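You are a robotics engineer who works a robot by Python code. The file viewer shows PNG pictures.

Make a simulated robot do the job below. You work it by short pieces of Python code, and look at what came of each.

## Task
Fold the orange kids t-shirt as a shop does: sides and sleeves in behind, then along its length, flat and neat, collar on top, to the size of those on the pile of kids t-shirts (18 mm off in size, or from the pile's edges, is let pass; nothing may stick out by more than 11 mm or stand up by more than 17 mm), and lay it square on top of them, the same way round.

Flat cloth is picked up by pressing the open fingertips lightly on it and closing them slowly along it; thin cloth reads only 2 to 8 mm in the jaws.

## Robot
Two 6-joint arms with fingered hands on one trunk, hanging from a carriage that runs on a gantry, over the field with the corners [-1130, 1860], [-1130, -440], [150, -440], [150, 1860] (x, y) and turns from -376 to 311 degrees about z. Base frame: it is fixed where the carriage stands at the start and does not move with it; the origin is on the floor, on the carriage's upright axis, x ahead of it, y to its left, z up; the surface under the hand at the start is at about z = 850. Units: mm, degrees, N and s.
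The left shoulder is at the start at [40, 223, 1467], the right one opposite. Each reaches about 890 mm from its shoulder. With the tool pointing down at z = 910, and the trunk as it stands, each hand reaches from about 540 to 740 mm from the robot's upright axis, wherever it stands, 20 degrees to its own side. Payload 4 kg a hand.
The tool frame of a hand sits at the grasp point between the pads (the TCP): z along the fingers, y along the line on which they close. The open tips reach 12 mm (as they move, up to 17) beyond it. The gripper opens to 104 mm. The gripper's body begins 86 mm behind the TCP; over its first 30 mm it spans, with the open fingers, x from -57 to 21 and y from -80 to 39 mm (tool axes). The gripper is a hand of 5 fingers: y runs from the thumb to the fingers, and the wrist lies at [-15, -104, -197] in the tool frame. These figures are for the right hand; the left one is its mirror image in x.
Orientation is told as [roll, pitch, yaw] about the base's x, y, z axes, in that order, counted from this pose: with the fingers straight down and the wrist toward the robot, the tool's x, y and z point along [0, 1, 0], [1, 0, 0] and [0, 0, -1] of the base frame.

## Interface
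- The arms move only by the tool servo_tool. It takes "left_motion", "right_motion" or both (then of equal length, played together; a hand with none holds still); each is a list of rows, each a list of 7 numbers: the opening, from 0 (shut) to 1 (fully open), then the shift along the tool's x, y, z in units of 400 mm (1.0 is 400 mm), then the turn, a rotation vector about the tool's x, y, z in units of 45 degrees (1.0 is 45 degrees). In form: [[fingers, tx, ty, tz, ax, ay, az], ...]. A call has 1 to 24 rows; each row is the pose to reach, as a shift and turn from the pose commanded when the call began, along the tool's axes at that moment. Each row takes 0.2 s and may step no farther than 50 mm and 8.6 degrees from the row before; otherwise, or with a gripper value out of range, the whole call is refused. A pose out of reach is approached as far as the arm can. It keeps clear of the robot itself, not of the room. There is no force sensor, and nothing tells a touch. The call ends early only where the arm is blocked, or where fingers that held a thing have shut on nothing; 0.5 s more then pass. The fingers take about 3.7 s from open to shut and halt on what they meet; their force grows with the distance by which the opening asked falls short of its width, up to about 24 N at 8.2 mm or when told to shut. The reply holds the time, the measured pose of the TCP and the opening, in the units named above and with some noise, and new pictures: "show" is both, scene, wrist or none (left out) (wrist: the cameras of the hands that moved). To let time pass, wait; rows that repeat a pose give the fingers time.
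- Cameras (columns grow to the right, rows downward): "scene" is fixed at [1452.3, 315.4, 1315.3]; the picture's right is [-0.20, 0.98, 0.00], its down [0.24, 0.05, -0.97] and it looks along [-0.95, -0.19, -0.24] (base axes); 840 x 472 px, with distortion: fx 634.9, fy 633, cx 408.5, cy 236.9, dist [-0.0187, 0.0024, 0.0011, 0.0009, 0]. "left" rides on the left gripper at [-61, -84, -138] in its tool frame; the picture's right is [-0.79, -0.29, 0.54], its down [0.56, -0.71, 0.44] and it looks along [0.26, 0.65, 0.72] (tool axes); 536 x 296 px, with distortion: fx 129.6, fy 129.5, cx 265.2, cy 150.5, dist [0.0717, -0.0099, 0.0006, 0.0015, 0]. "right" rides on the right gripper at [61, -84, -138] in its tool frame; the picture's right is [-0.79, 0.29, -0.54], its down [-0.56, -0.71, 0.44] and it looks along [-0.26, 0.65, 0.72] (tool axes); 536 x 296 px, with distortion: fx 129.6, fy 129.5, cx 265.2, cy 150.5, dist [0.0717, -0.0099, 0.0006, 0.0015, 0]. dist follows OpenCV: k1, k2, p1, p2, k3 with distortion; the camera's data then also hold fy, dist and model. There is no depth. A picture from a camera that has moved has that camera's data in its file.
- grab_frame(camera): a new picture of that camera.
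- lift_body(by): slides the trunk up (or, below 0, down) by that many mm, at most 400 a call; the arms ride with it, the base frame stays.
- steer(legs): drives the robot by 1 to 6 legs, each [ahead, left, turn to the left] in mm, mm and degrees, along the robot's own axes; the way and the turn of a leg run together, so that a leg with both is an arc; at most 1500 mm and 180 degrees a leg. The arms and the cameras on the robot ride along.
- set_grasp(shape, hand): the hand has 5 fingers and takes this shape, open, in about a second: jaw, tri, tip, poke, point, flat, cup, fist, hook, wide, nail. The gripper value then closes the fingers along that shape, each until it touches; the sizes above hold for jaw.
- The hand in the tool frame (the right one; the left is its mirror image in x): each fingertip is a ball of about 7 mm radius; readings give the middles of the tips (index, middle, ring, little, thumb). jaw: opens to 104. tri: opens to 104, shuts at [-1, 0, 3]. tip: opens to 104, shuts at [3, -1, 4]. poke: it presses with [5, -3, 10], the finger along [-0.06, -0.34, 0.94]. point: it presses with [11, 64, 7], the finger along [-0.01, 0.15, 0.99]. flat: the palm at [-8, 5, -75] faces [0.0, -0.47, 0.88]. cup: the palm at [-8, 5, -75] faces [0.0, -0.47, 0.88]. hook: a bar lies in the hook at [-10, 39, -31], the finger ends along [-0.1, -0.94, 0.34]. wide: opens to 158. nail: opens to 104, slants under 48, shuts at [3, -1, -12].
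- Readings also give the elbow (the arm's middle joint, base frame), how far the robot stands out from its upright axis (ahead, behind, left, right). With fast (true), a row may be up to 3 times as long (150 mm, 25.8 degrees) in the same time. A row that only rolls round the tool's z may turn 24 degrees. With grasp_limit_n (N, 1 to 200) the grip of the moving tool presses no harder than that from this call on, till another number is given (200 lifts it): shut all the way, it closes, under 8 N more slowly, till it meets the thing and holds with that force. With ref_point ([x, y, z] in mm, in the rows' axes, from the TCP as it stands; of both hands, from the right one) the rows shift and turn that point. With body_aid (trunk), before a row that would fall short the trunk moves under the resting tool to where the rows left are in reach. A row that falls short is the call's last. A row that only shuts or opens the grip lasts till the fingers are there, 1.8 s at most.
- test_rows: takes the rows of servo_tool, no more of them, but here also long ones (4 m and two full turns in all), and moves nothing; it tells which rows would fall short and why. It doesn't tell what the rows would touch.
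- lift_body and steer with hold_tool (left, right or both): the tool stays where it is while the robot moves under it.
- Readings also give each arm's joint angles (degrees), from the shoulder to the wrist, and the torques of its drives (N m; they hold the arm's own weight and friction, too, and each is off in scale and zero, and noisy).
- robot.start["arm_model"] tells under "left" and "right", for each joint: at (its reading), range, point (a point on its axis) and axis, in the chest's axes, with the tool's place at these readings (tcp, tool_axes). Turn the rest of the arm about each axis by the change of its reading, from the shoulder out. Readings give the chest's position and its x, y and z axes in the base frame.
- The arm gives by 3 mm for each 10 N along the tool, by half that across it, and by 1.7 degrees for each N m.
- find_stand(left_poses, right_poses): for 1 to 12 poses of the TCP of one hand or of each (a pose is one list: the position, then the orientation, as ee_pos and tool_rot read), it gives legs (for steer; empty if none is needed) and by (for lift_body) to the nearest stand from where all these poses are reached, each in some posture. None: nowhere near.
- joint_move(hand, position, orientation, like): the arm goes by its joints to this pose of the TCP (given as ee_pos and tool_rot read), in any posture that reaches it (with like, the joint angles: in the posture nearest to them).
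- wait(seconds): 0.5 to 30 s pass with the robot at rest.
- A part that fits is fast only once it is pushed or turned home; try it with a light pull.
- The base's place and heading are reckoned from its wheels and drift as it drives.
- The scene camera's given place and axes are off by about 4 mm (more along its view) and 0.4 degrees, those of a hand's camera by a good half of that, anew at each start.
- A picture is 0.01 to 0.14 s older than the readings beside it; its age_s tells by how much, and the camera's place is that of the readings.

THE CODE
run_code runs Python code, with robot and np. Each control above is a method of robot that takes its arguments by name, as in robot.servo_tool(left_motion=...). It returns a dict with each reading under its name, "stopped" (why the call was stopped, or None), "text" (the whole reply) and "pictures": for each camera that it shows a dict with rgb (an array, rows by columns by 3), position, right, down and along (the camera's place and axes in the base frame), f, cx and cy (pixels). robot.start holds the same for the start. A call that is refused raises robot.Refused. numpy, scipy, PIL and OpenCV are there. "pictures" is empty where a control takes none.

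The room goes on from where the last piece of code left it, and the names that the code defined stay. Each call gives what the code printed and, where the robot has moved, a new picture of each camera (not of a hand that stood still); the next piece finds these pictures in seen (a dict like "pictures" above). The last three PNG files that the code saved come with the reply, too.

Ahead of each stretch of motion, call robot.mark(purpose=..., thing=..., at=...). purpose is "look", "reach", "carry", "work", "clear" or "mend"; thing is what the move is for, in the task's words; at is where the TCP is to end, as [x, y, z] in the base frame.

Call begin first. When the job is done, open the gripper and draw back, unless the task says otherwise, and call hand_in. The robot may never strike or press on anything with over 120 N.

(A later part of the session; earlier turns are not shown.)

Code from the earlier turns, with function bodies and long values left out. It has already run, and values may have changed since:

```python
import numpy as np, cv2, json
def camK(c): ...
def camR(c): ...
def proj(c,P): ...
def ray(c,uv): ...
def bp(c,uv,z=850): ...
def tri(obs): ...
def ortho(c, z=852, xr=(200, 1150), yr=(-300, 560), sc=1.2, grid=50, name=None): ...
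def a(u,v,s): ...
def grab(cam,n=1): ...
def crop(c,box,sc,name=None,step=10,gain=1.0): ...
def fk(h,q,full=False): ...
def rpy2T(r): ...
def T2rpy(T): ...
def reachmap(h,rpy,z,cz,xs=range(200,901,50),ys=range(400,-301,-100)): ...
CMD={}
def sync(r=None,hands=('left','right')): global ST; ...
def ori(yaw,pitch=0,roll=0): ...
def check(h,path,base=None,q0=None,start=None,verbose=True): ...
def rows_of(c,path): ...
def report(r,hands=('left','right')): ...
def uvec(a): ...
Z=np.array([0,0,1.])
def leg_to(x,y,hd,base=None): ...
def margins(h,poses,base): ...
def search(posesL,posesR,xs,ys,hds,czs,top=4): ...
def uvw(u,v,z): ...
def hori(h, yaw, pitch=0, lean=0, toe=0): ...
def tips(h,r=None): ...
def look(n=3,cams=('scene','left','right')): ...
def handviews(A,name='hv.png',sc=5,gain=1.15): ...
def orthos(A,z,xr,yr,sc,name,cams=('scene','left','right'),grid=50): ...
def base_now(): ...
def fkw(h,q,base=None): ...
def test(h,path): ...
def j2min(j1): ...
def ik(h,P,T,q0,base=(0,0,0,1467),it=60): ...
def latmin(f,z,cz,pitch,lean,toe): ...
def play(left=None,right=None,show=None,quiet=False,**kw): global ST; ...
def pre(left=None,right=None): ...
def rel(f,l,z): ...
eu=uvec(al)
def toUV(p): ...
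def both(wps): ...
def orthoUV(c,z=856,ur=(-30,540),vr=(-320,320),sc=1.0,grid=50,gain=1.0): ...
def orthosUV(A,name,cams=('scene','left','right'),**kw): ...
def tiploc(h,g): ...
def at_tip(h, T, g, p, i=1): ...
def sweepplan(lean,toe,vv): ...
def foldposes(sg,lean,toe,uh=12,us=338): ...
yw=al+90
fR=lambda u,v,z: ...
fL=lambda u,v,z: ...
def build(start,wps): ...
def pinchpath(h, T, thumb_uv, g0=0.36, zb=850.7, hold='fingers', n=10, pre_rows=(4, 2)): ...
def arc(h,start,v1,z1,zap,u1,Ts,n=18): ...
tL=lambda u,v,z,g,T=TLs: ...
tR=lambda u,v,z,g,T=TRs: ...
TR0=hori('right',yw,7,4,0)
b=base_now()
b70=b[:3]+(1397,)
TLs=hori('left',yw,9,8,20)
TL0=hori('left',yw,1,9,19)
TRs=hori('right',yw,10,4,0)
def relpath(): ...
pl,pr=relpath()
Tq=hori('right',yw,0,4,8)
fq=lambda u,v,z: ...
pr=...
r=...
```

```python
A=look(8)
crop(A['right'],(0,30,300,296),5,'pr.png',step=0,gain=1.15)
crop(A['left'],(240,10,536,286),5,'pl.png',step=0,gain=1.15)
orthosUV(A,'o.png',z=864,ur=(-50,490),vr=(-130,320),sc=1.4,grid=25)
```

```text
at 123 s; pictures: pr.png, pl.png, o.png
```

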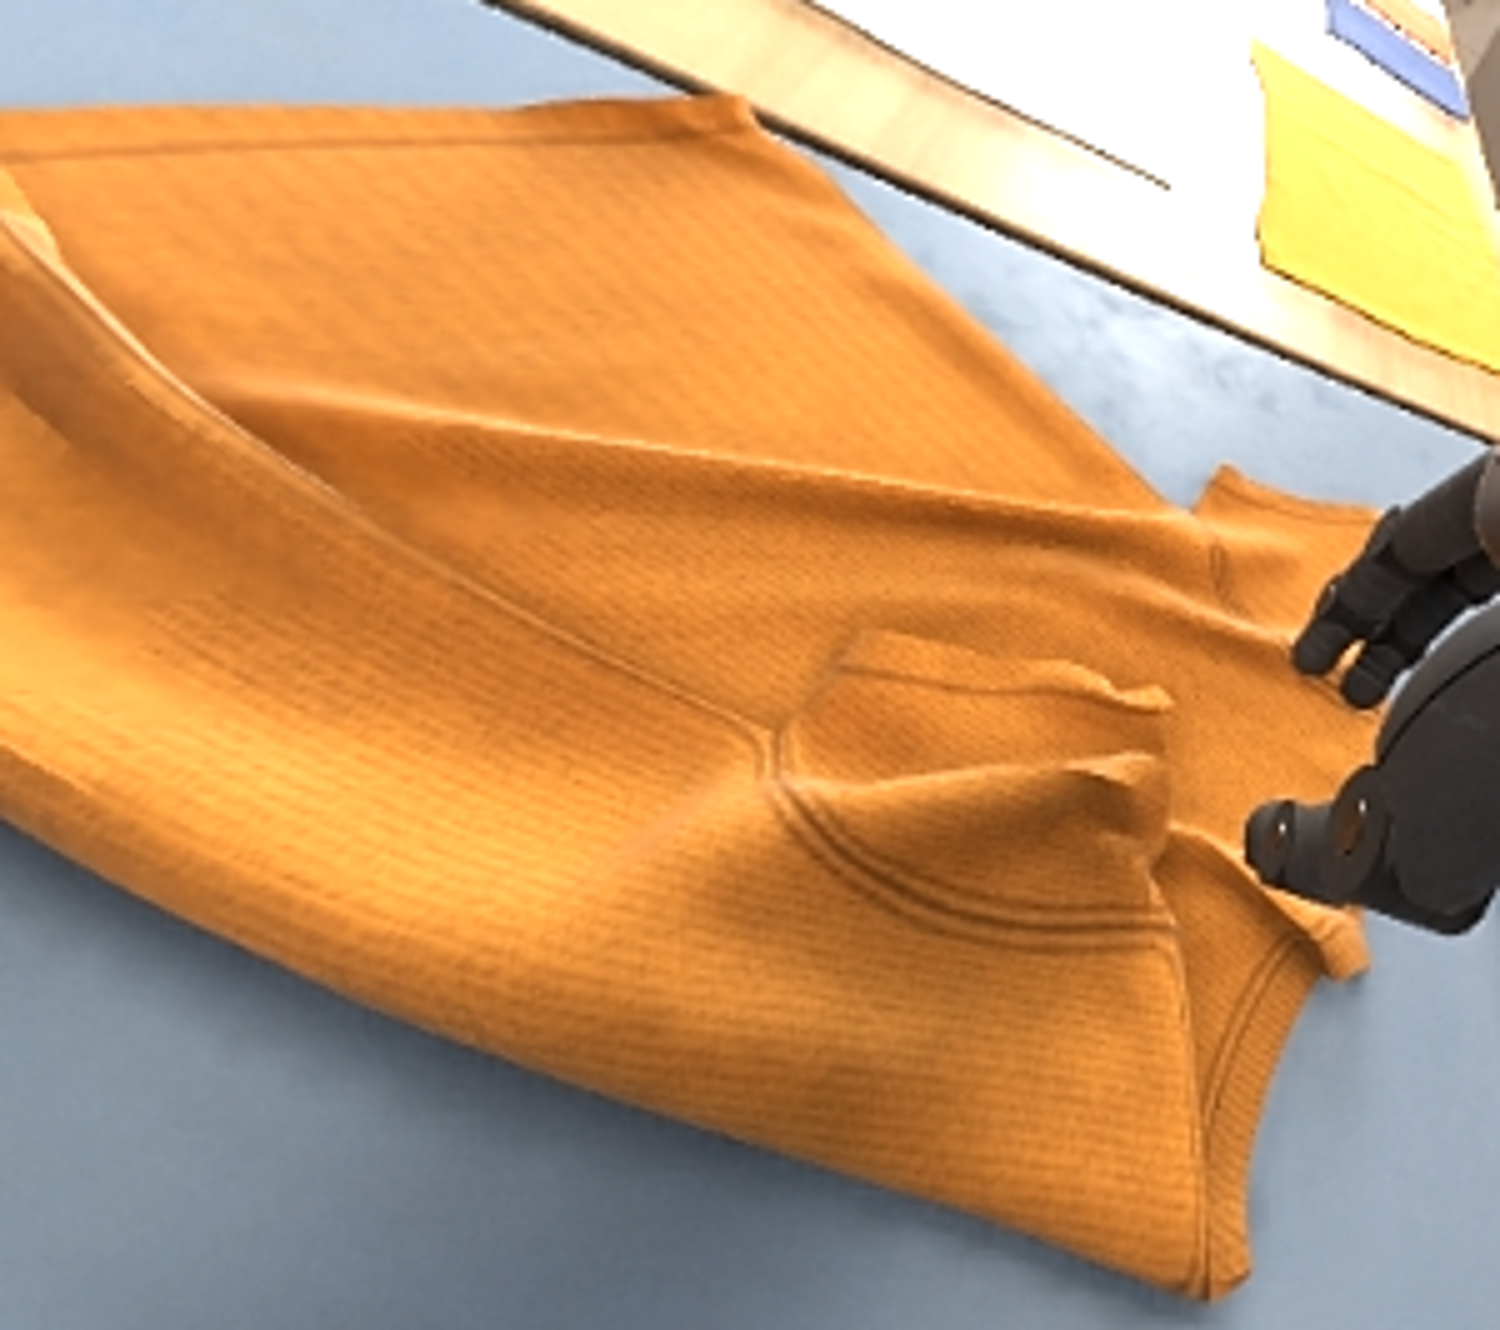

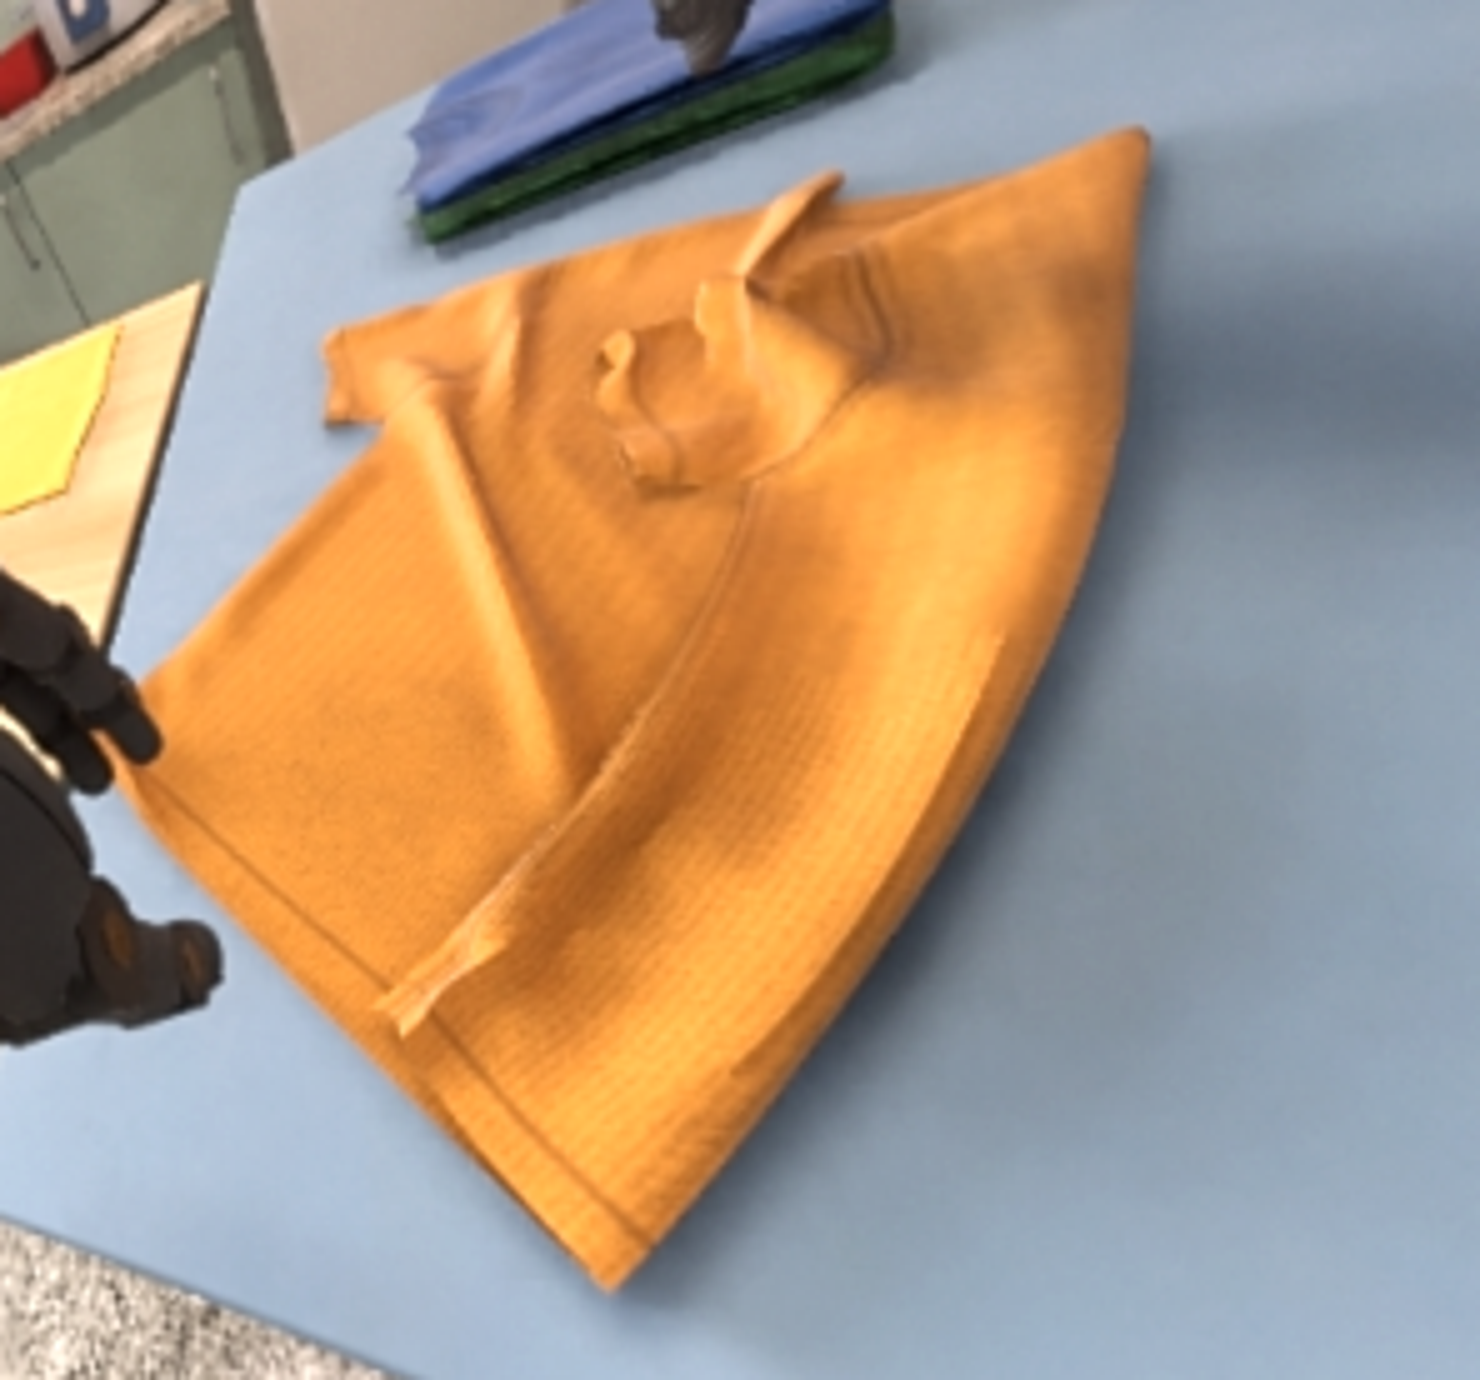

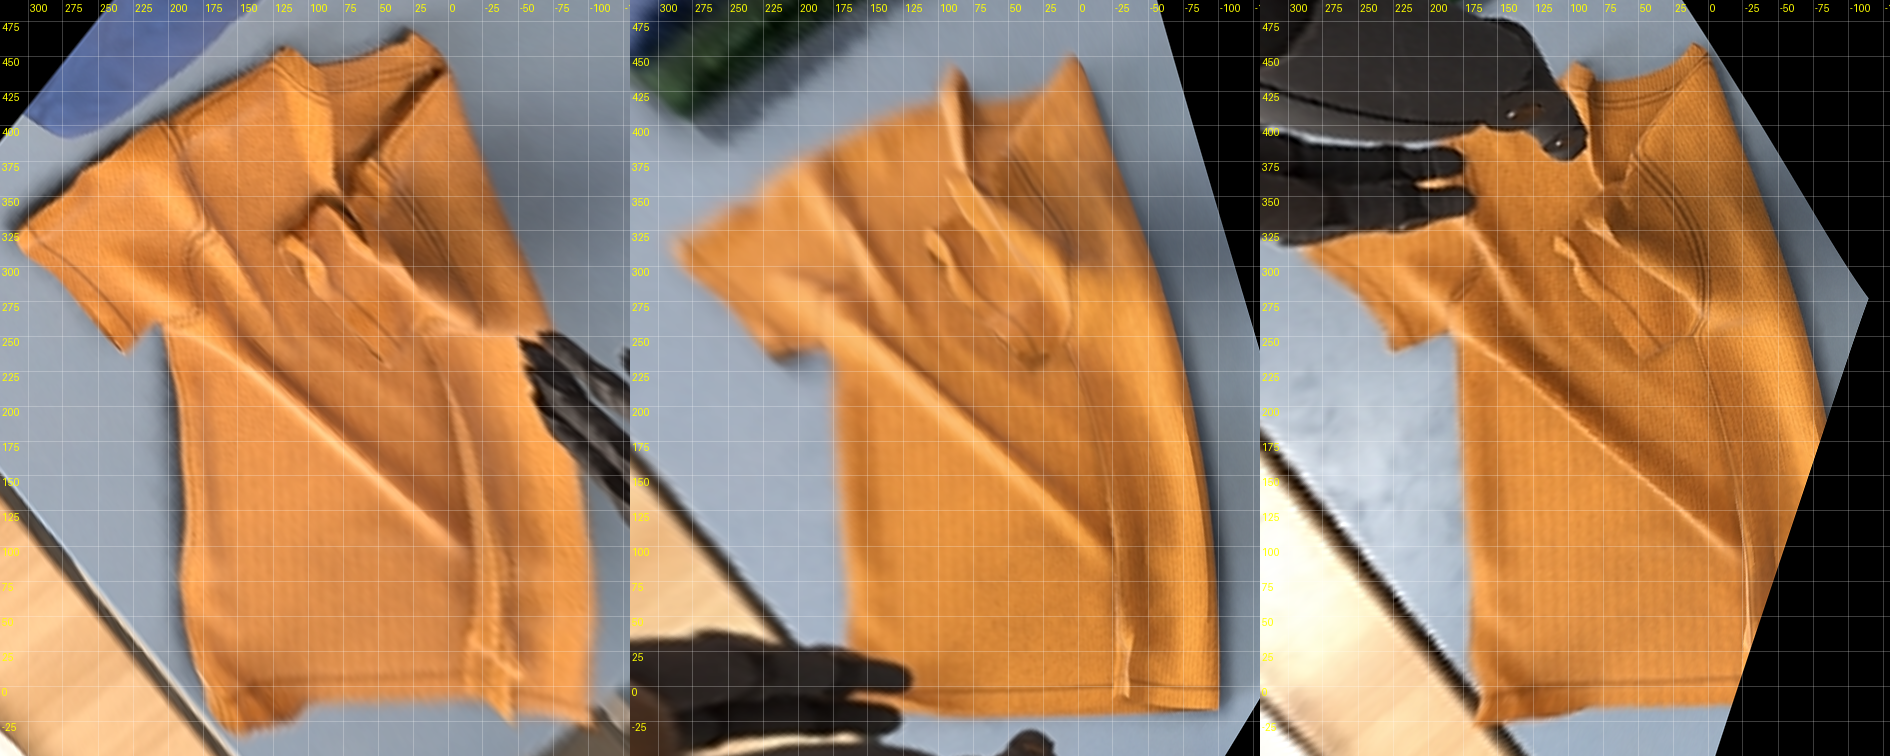

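```python
def pinch2(h,T,thumb_uv,g0,zb,hold,n=9,pre_rows=(8,3,2),up=35):
    P=at_tip(h,T,g0,uvw(thumb_uv[0],thumb_uv[1],zb),4)
    yd=T[:,1].copy(); yd[2]=0; yd/=np.linalg.norm(yd)
    travel=tiploc(h,g0)[1,1]-8.5
    Q=P+yd*travel*{'fingers':1,'thumb':-1,'none':0}[hold]
    down=build(CMD[h],[(pre_rows[0],P+Z*up,T,g0),(pre_rows[1],P+Z*7,T,g0),(pre_rows[2],P,T,g0)])
    cl=[]
    for k in range(1,n+3):
        a_=min(k/n,1); s_=min(a_*1.12,1); cl.append((P+(Q-P)*s_,T,g0*(1-a_)))
    return down,cl
TLg=hori('left',yw,0,7,22); TRg=hori('right',yw,0,3,25)
dl,cl=pinch2('left',TLg,(2,-50),0.3,858.5,'thumb'); dr,cr=pinch2('right',TRg,(313,79),0.3,858.5,'thumb')
print(toUV(cl[-1][0]),toUV(cr[-1][0]))
TsL=[hori('left',yw,p,l,t) for p,l,t in ((0,11,23),(2,13,24),(4,13,26),(6,12,28),(8,11,28))]
TsR=[hori('right',yw,p,l,t) for p,l,t in ((0,6,20),(2,10,14),(4,12,10),(8,12,8),(12,10,6))]
ol=arc('left',cl[-1],-162,870,40,6,TsL); orr=arc('right',cr[-1],-266,872,105,345,TsR)
print(pre(dl+cl+ol,dr+cr+orr))
```

```text
[  4.99936728 -41.65208328 870.37543785] [309.38881678  87.09601826 869.6881409 ]
left: rows 44 margin 3.2 at 7 q=[ 17.  -8.   0.  84.  10. -68. -18.] err 0.0 step 12.8mm 1.0deg dq 2.2 elbow z 1058
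right: rows 44 margin 0.0 at 18 q=[ 62.  -6.   0.   2.  24. -31. -38.] err 1684.6 step 28.5mm 1.9deg dq 140.4 elbow z 1076
right hand would fall short row 5, 6, 7, 8, 9, 10, 11, 12, 13 (row 5: the arm is stretched; short by 4.0 mm and 0.0 degrees; another posture of the arm reaches the last pose; with body_aid the robot looks for a place from which the rows are in reach)
False
at 123 s; pictures: scene
```

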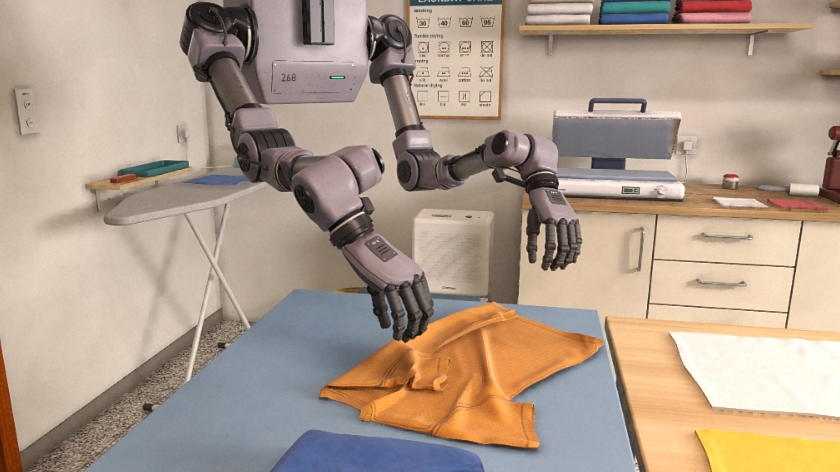

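```python
b=base_now()
for fw in (40,55,70):
  for lat in (0,-8):
    p=np.array([b[0],b[1],0])+fw*uvec(b[2])+lat*uvec(b[2]+90); bb=(p[0],p[1],b[2],b[3]); print(fw,lat)
    check('left',(dl+cl+ol)[8:],bb); check('right',(dr+cr+orr)[8:],bb)
```

```text
40 0
left: rows 36 margin 1.8 at 0 q=[ 11.  -9.   0.  91.   9. -69. -19.] err 0.0 step 10.4mm 1.0deg dq 2.1 elbow z 1058
right: rows 36 margin 2.8 at 26 q=[  3.  -8.   0. 114.  11. -80. -11.] err 0.0 step 28.5mm 1.9deg dq 7.1 elbow z 1060
40 -8
left: rows 36 margin 3.0 at 0 q=[ 11.  -8.   0.  92.  10. -69. -19.] err 0.0 step 10.4mm 1.0deg dq 2.1 elbow z 1057
right: rows 36 margin 0.8 at 28 q=[ -6. -10.   0. 122.  11. -79. -12.] err 0.0 step 28.5mm 1.9deg dq 7.2 elbow z 1062
55 0
left: rows 36 margin 1.3 at 0 q=[  8. -10.   0.  95.   9. -70. -19.] err 0.0 step 10.4mm 1.0deg dq 2.1 elbow z 1058
right: rows 36 margin 2.3 at 26 q=[  1.  -9.   0. 117.  11. -81. -11.] err 0.0 step 28.5mm 1.9deg dq 7.0 elbow z 1061
55 -8
left: rows 36 margin 2.6 at 0 q=[  8.  -8.   0.  95.  10. -70. -19.] err 0.0 step 10.4mm 1.0deg dq 2.1 elbow z 1057
right: rows 36 margin 0.2 at 28 q=[ -8. -11.   0. 125.  10. -79. -12.] err 0.0 step 28.5mm 1.9deg dq 7.0 elbow z 1063
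70 0
left: rows 36 margin 0.8 at 0 q=[  6. -10.   0.  98.   8. -70. -20.] err 0.0 step 10.4mm 1.0deg dq 2.2 elbow z 1059
right: rows 36 margin 1.8 at 26 q=[ -2.  -9.   0. 120.  11. -81. -12.] err 0.0 step 28.5mm 1.9deg dq 7.2 elbow z 1061
70 -8
left: rows 36 margin 2.2 at 0 q=[  6.  -9.   0.  98.  10. -71. -19.] err 0.0 step 10.4mm 1.0deg dq 2.1 elbow z 1058
right: rows 36 margin -0.4 at 28 q=[-10. -11.   0. 127.  10. -79. -13.] err 0.0 step 28.5mm 1.9deg dq 7.2 elbow z 1063
at 123 s; pictures: none, as the robot has not moved
```

```python
robot.mark(purpose='mend',thing='orange kids t-shirt: take the near flap again to draw the shirt straight',at=list(map(float,cr[-1][0])))
r=robot.steer(legs=[[45,-2,0]]); sync(r); report(r); print(base_now())
dl,cl=pinch2('left',TLg,(2,-50),0.3,858.5,'thumb',pre_rows=(6,3,2)); dr,cr=pinch2('right',TRg,(313,79),0.3,858.5,'thumb',pre_rows=(6,3,2))
if pre(dl+cl+ol,dr+cr+orr):
    r=play(left=dl,right=dr)
    A=look(); handviews(A); crop(A['scene'],(250,270,620,460),5,'ps.png',step=0)
```

```text
t 124.3 stopped None base [25.1, -217.4, 47.5] chest 1402.1
  left [300.1, 358.7, 974.5] [-8.2, -3.7, 30.0] w 44.8 dev [0. 0. 0.] q [23.0, -2.6, 0.0, 87.8, 15.8, -73.5, -14.1]
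  right [643.0, 161.3, 965.2] [6.4, 0.0, 69.8] w 35.9 dev [0. 0. 0.] q [43.5, -1.1, 0.0, 53.5, 18.9, -64.9, -22.9]
(28.0, -216.3, 47.391003856066376, 1402.1)
left: rows 42 margin 1.7 at 5 q=[ 10.  -9.   0.  94.   9. -71. -19.] err 0.0 step 23.9mm 1.0deg dq 3.0 elbow z 1058
right: rows 42 margin 2.2 at 32 q=[  2.  -9.   0. 115.  11. -80. -11.] err 0.0 step 28.5mm 1.9deg dq 6.9 elbow z 1061
t 127.7 stopped None base [25.2, -217.2, 47.5] chest 1402.1
  left [269.7, 274.8, 870.4] [-6.8, -0.2, 28.0] w 31.4 dev [-0.6  0.4  0. ] q [9.4, -8.5, 0.0, 88.5, 10.1, -64.8, -19.9]
  right [577.4, 184.4, 869.9] [3.2, -0.1, 74.9] w 31.1 dev [-0.2  0.1  0.2] q [40.1, -7.4, 0.0, 41.5, 14.8, -49.5, -29.7]
at 128 s; pictures: scene, right, left, hv.png, ps.png
```

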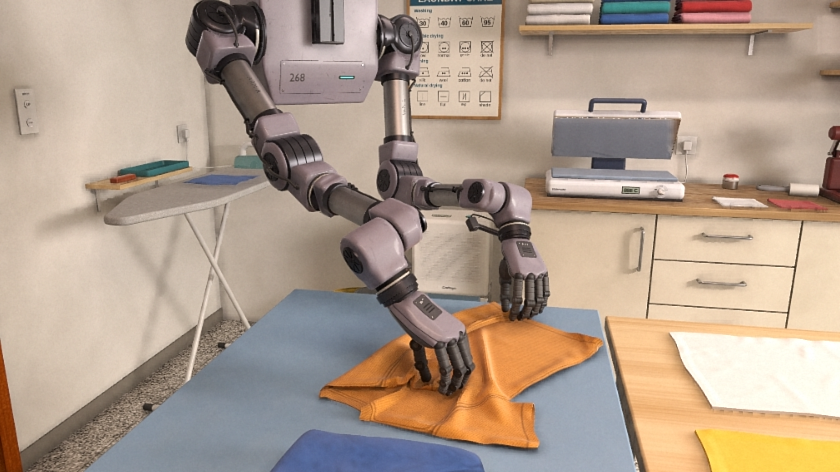

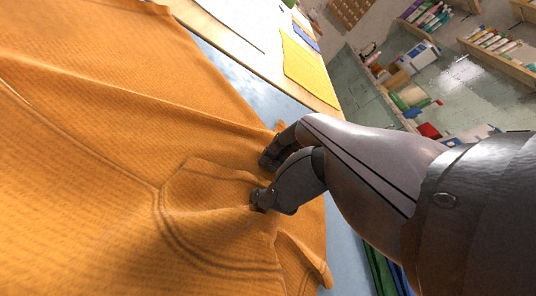

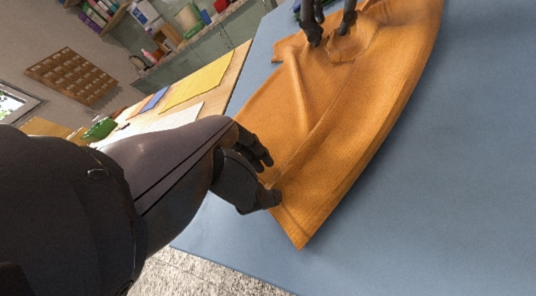

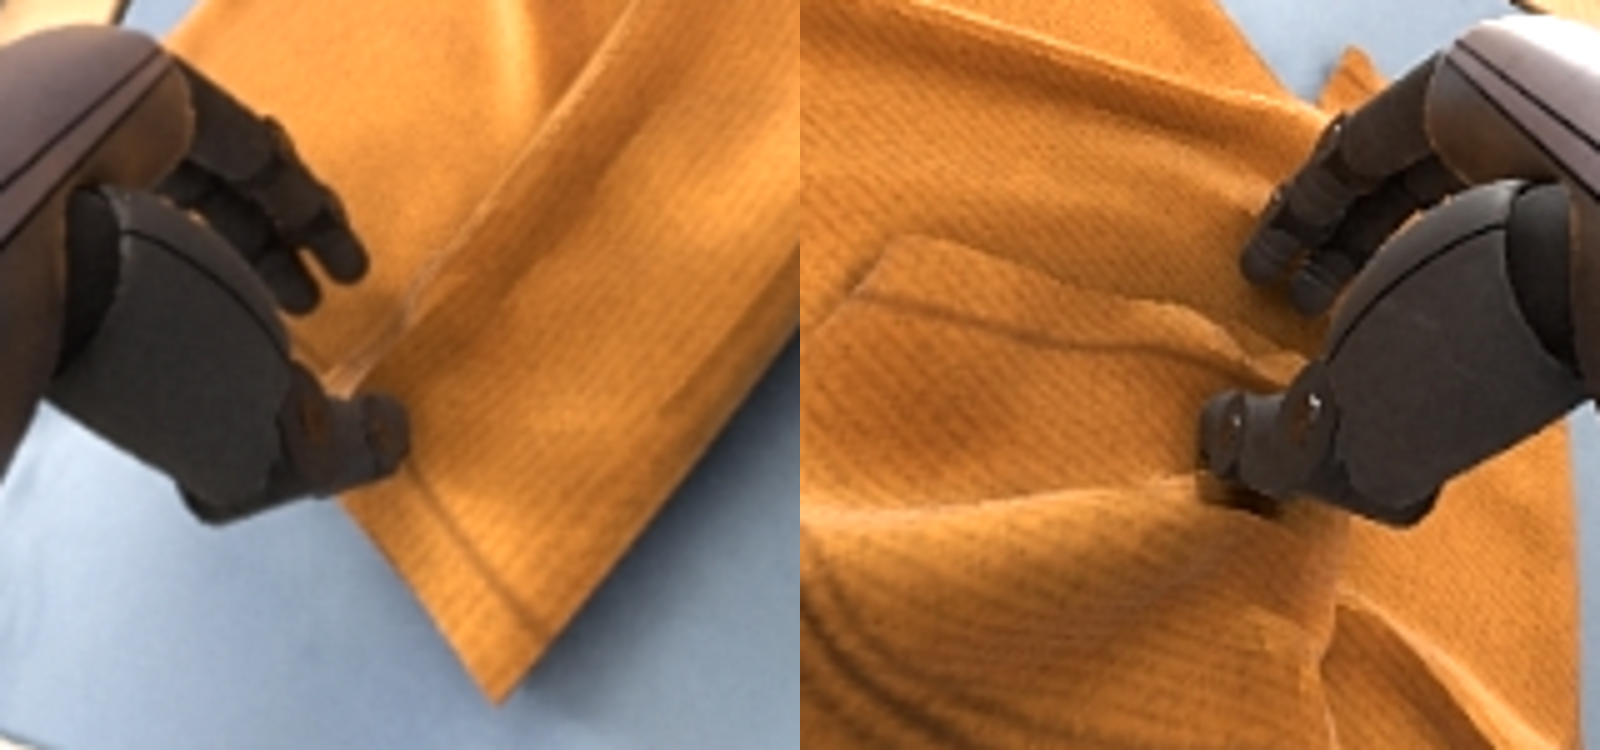

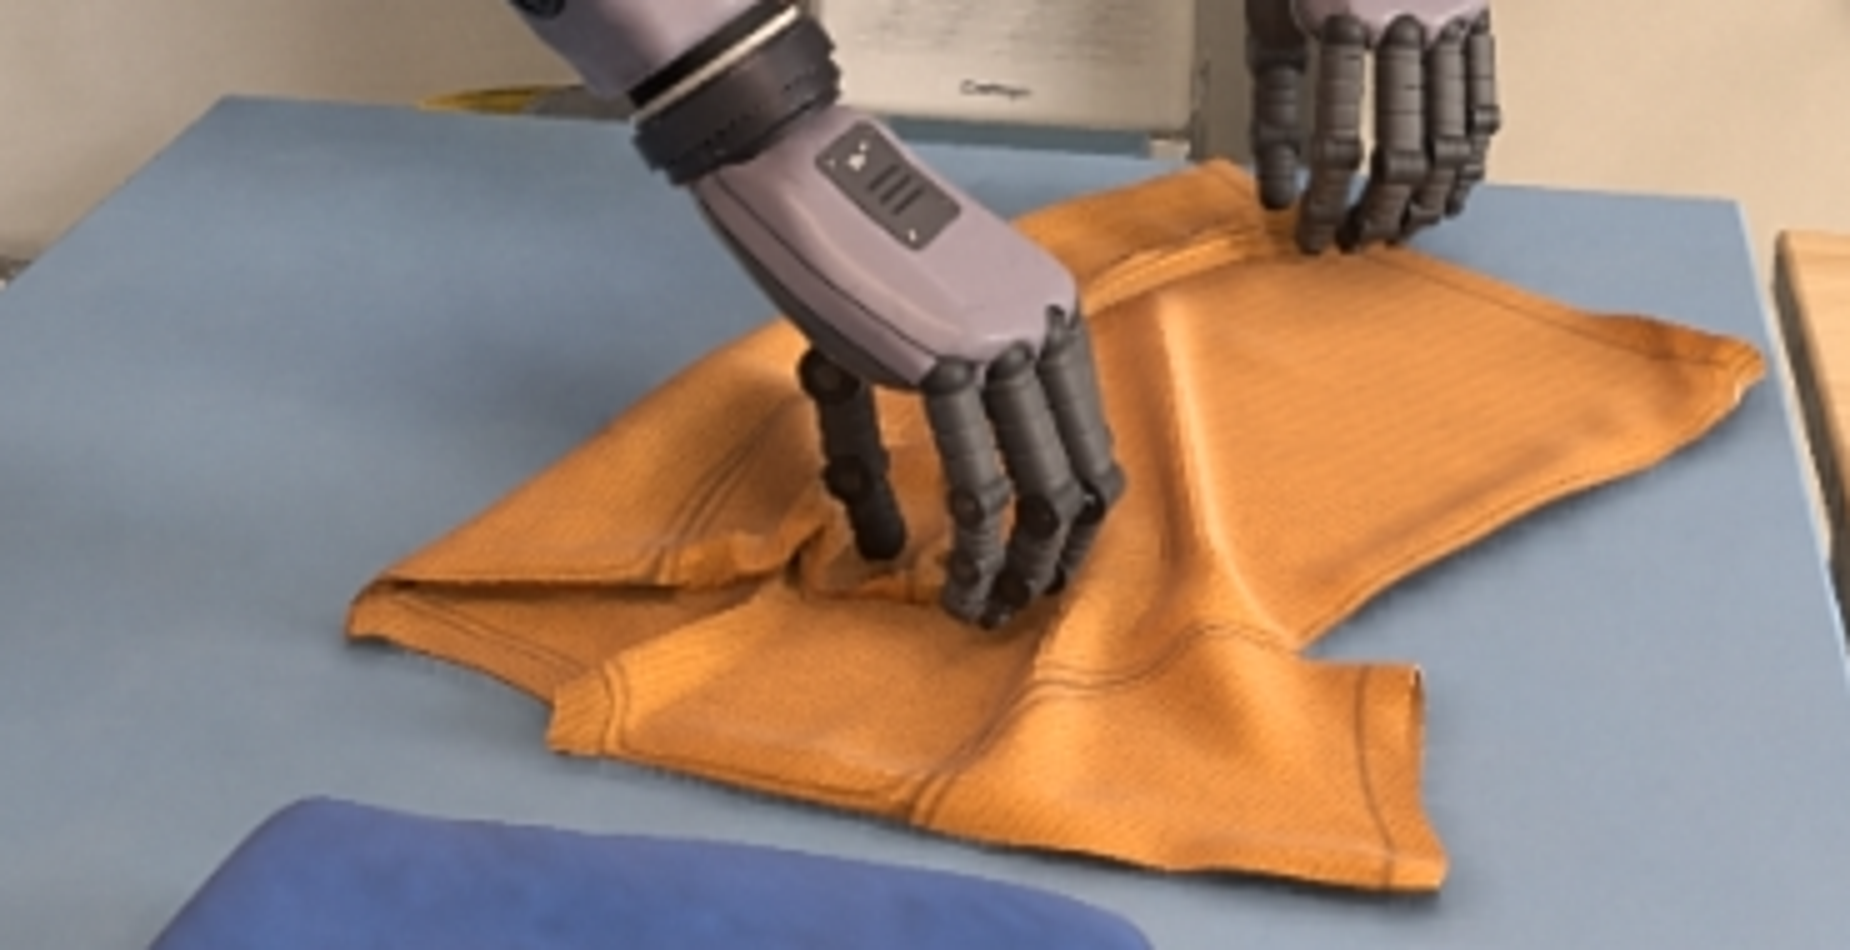

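```python
cl=[(P-Z*min(2,(k+1)*1.0)+eu*min(4,(k+1)*2.0),T,g) for k,(P,T,g) in enumerate(cl)]
cr=[(P-Z*min(1,(k+1)*0.5),T,g) for k,(P,T,g) in enumerate(cr)]
r=play(left=cl,right=cr,grasp_limit_n=12)
for h in ('left','right'): print(r[h+'_fingertips'],'\n',tips(h)[:,2].round(1))
A=look(); handviews(A); crop(A['scene'],(250,270,620,460),5,'ps.png',step=0)
```

```text
t 130.6 stopped None base [25.2, -217.2, 47.5] chest 1402.1
  left [260.5, 265.7, 869.0] [-6.8, -0.2, 28.0] w 5.9 dev [-0.6  0.4  0.6] q [7.2, -8.7, 0.0, 91.0, 10.0, -65.1, -20.2]
  right [573.8, 170.7, 869.5] [3.2, -0.1, 75.0] w 5.5 dev [-0.2 -0.1  0.8] q [36.3, -7.1, 0.0, 48.3, 14.5, -52.6, -29.5]
[[-6.5, 9.1, 4.0], [10.7, 7.2, 2.5], [25.4, 4.1, 1.0], [43.6, 5.3, -11.4], [-0.1, -3.7, 1.4]] 
 [865.8 865.3 865.  875.2 867.6]
[[5.7, 7.9, 3.5], [-9.5, 7.6, 2.7], [-25.6, 5.0, 0.4], [-44.2, 6.3, -11.5], [-0.5, -2.4, -0.1]] 
 [866.3 866.3 867.7 878.5 869.6]
at 131 s; pictures: scene, right, left, hv.png, ps.png
```

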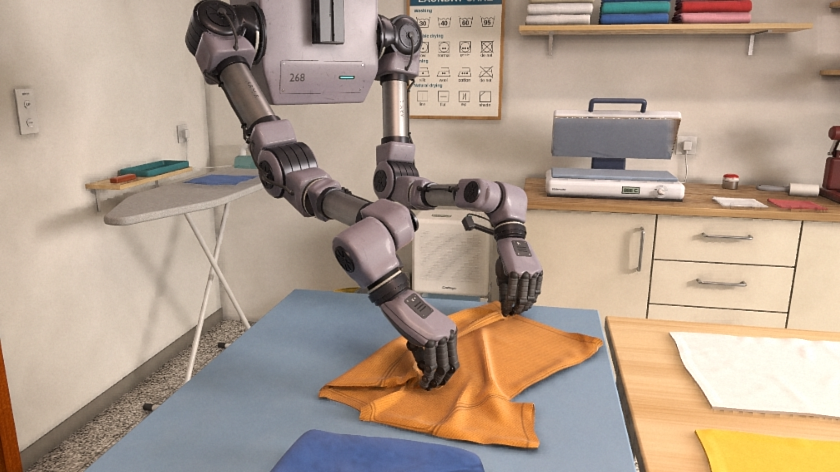

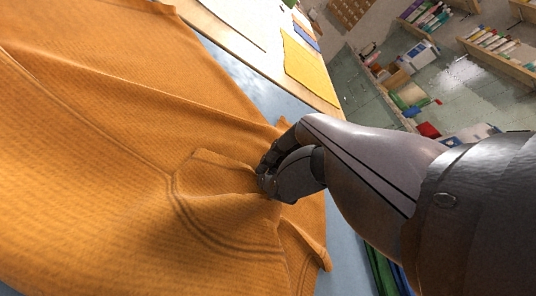

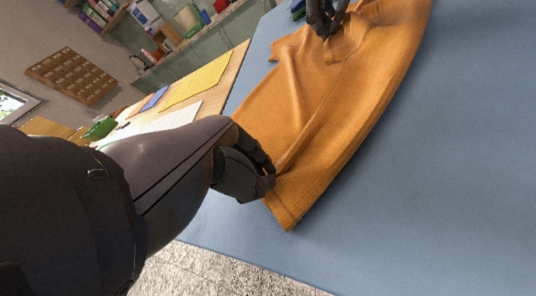

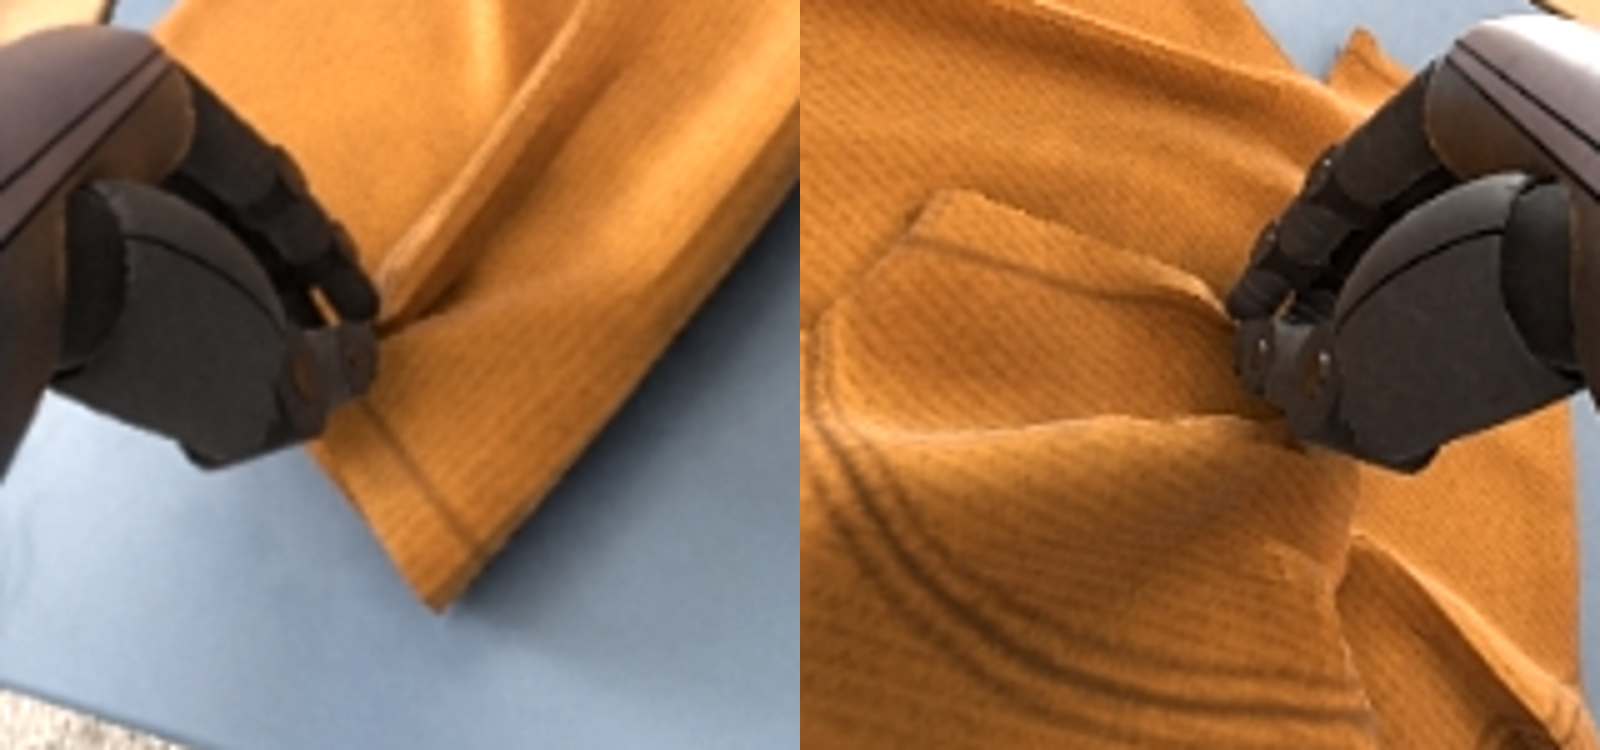

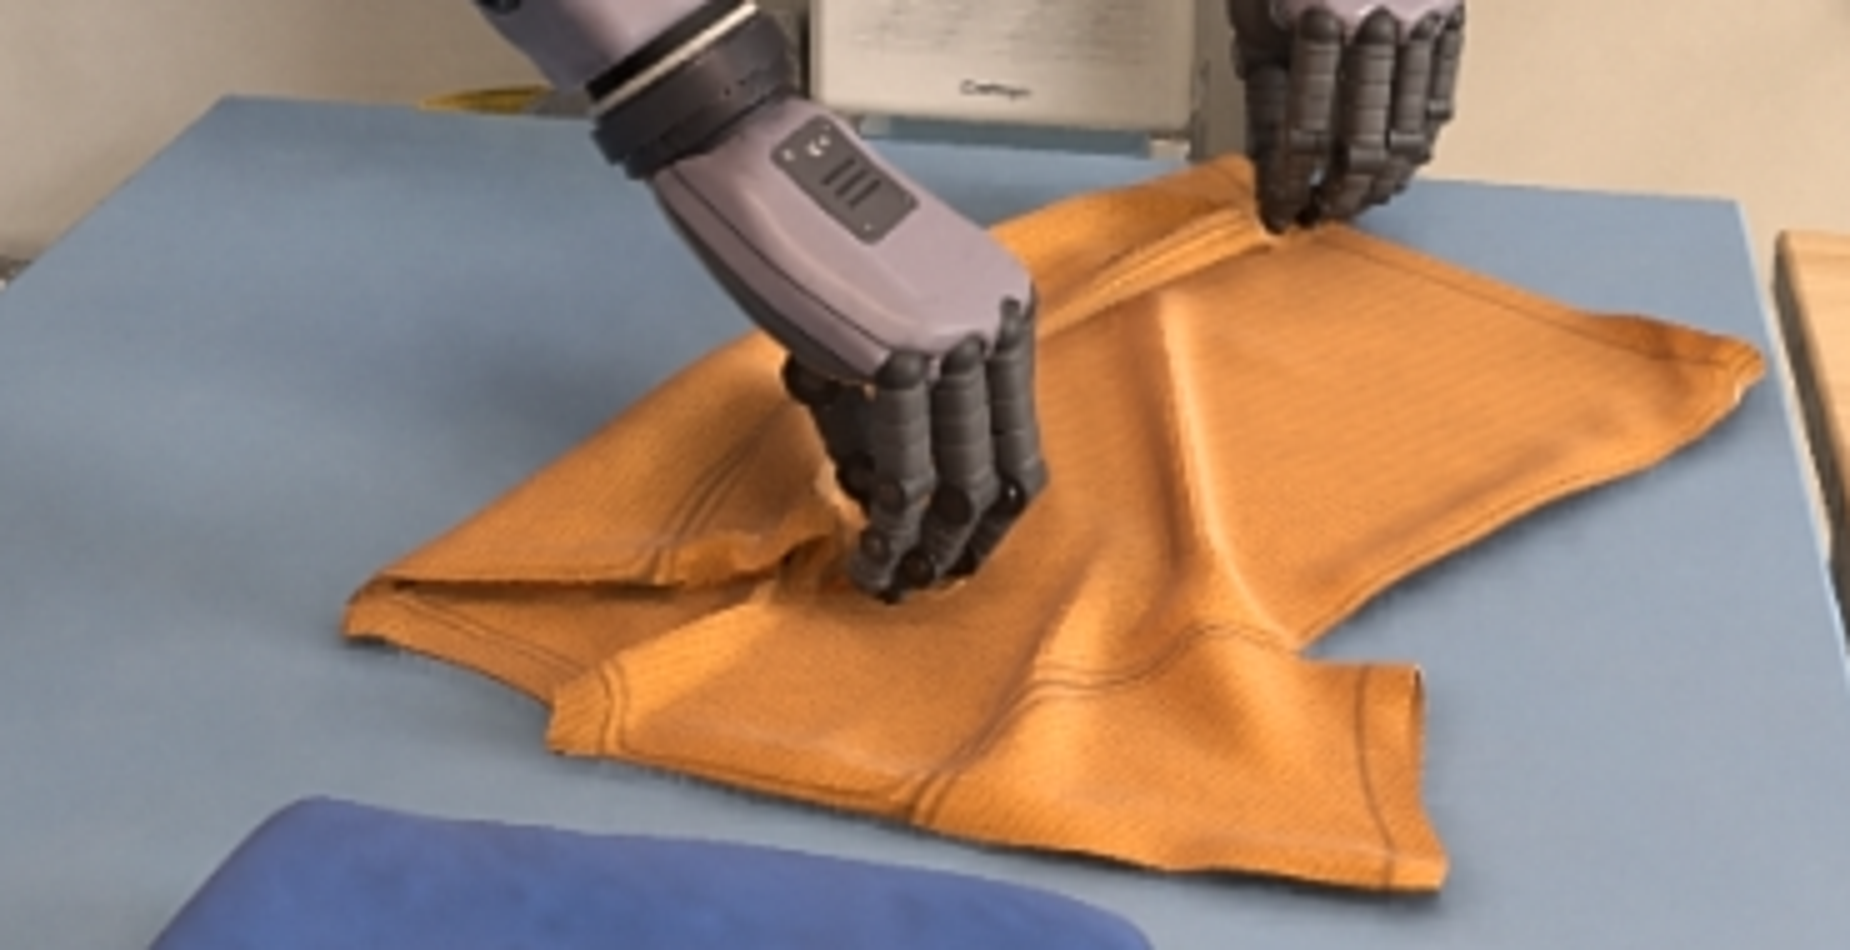

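```python
ol=arc('left',CMD['left'],-166,872,42,6,TsL); orr=arc('right',CMD['right'],-262,874,105,344,TsR)
if pre(ol,orr):
    robot.mark(purpose='mend',thing='orange kids t-shirt: open the flap and draw the shirt straight',at=list(map(float,orr[-1][0])))
    r=play(left=ol,right=orr)
    A=look(4); handviews(A); crop(A['scene'],(250,270,620,460),5,'ps.png',step=0); orthosUV(A,'o.png',z=858,ur=(-70,500),vr=(-310,310),sc=1.0)
```

```text
left: rows 20 margin 2.7 at 0 q=[  7.  -8.   0.  92.  11. -67. -20.] err 0.0 step 10.7mm 1.0deg dq 2.1 elbow z 1058
right: rows 20 margin 2.1 at 10 q=[  3.  -9.   0. 115.  11. -80. -11.] err 0.0 step 28.2mm 1.9deg dq 6.9 elbow z 1061
t 135.2 stopped None base [25.2, -217.2, 47.5] chest 1402.1
  left [178.1, 172.0, 872.4] [-10.7, -8.0, 22.0] w 5.5 dev [-0.8  0.   0.4] q [-15.2, -5.1, 0.0, 113.7, 25.8, -63.3, -29.8]
  right [376.0, -119.4, 875.1] [10.0, -11.8, 56.1] w 4.4 dev [-0.1 -0.6  1.1] q [-34.7, -5.6, 0.0, 123.8, 20.0, -44.1, -20.1]
at 136 s; pictures: scene, right, left, hv.png, ps.png, o.png
```

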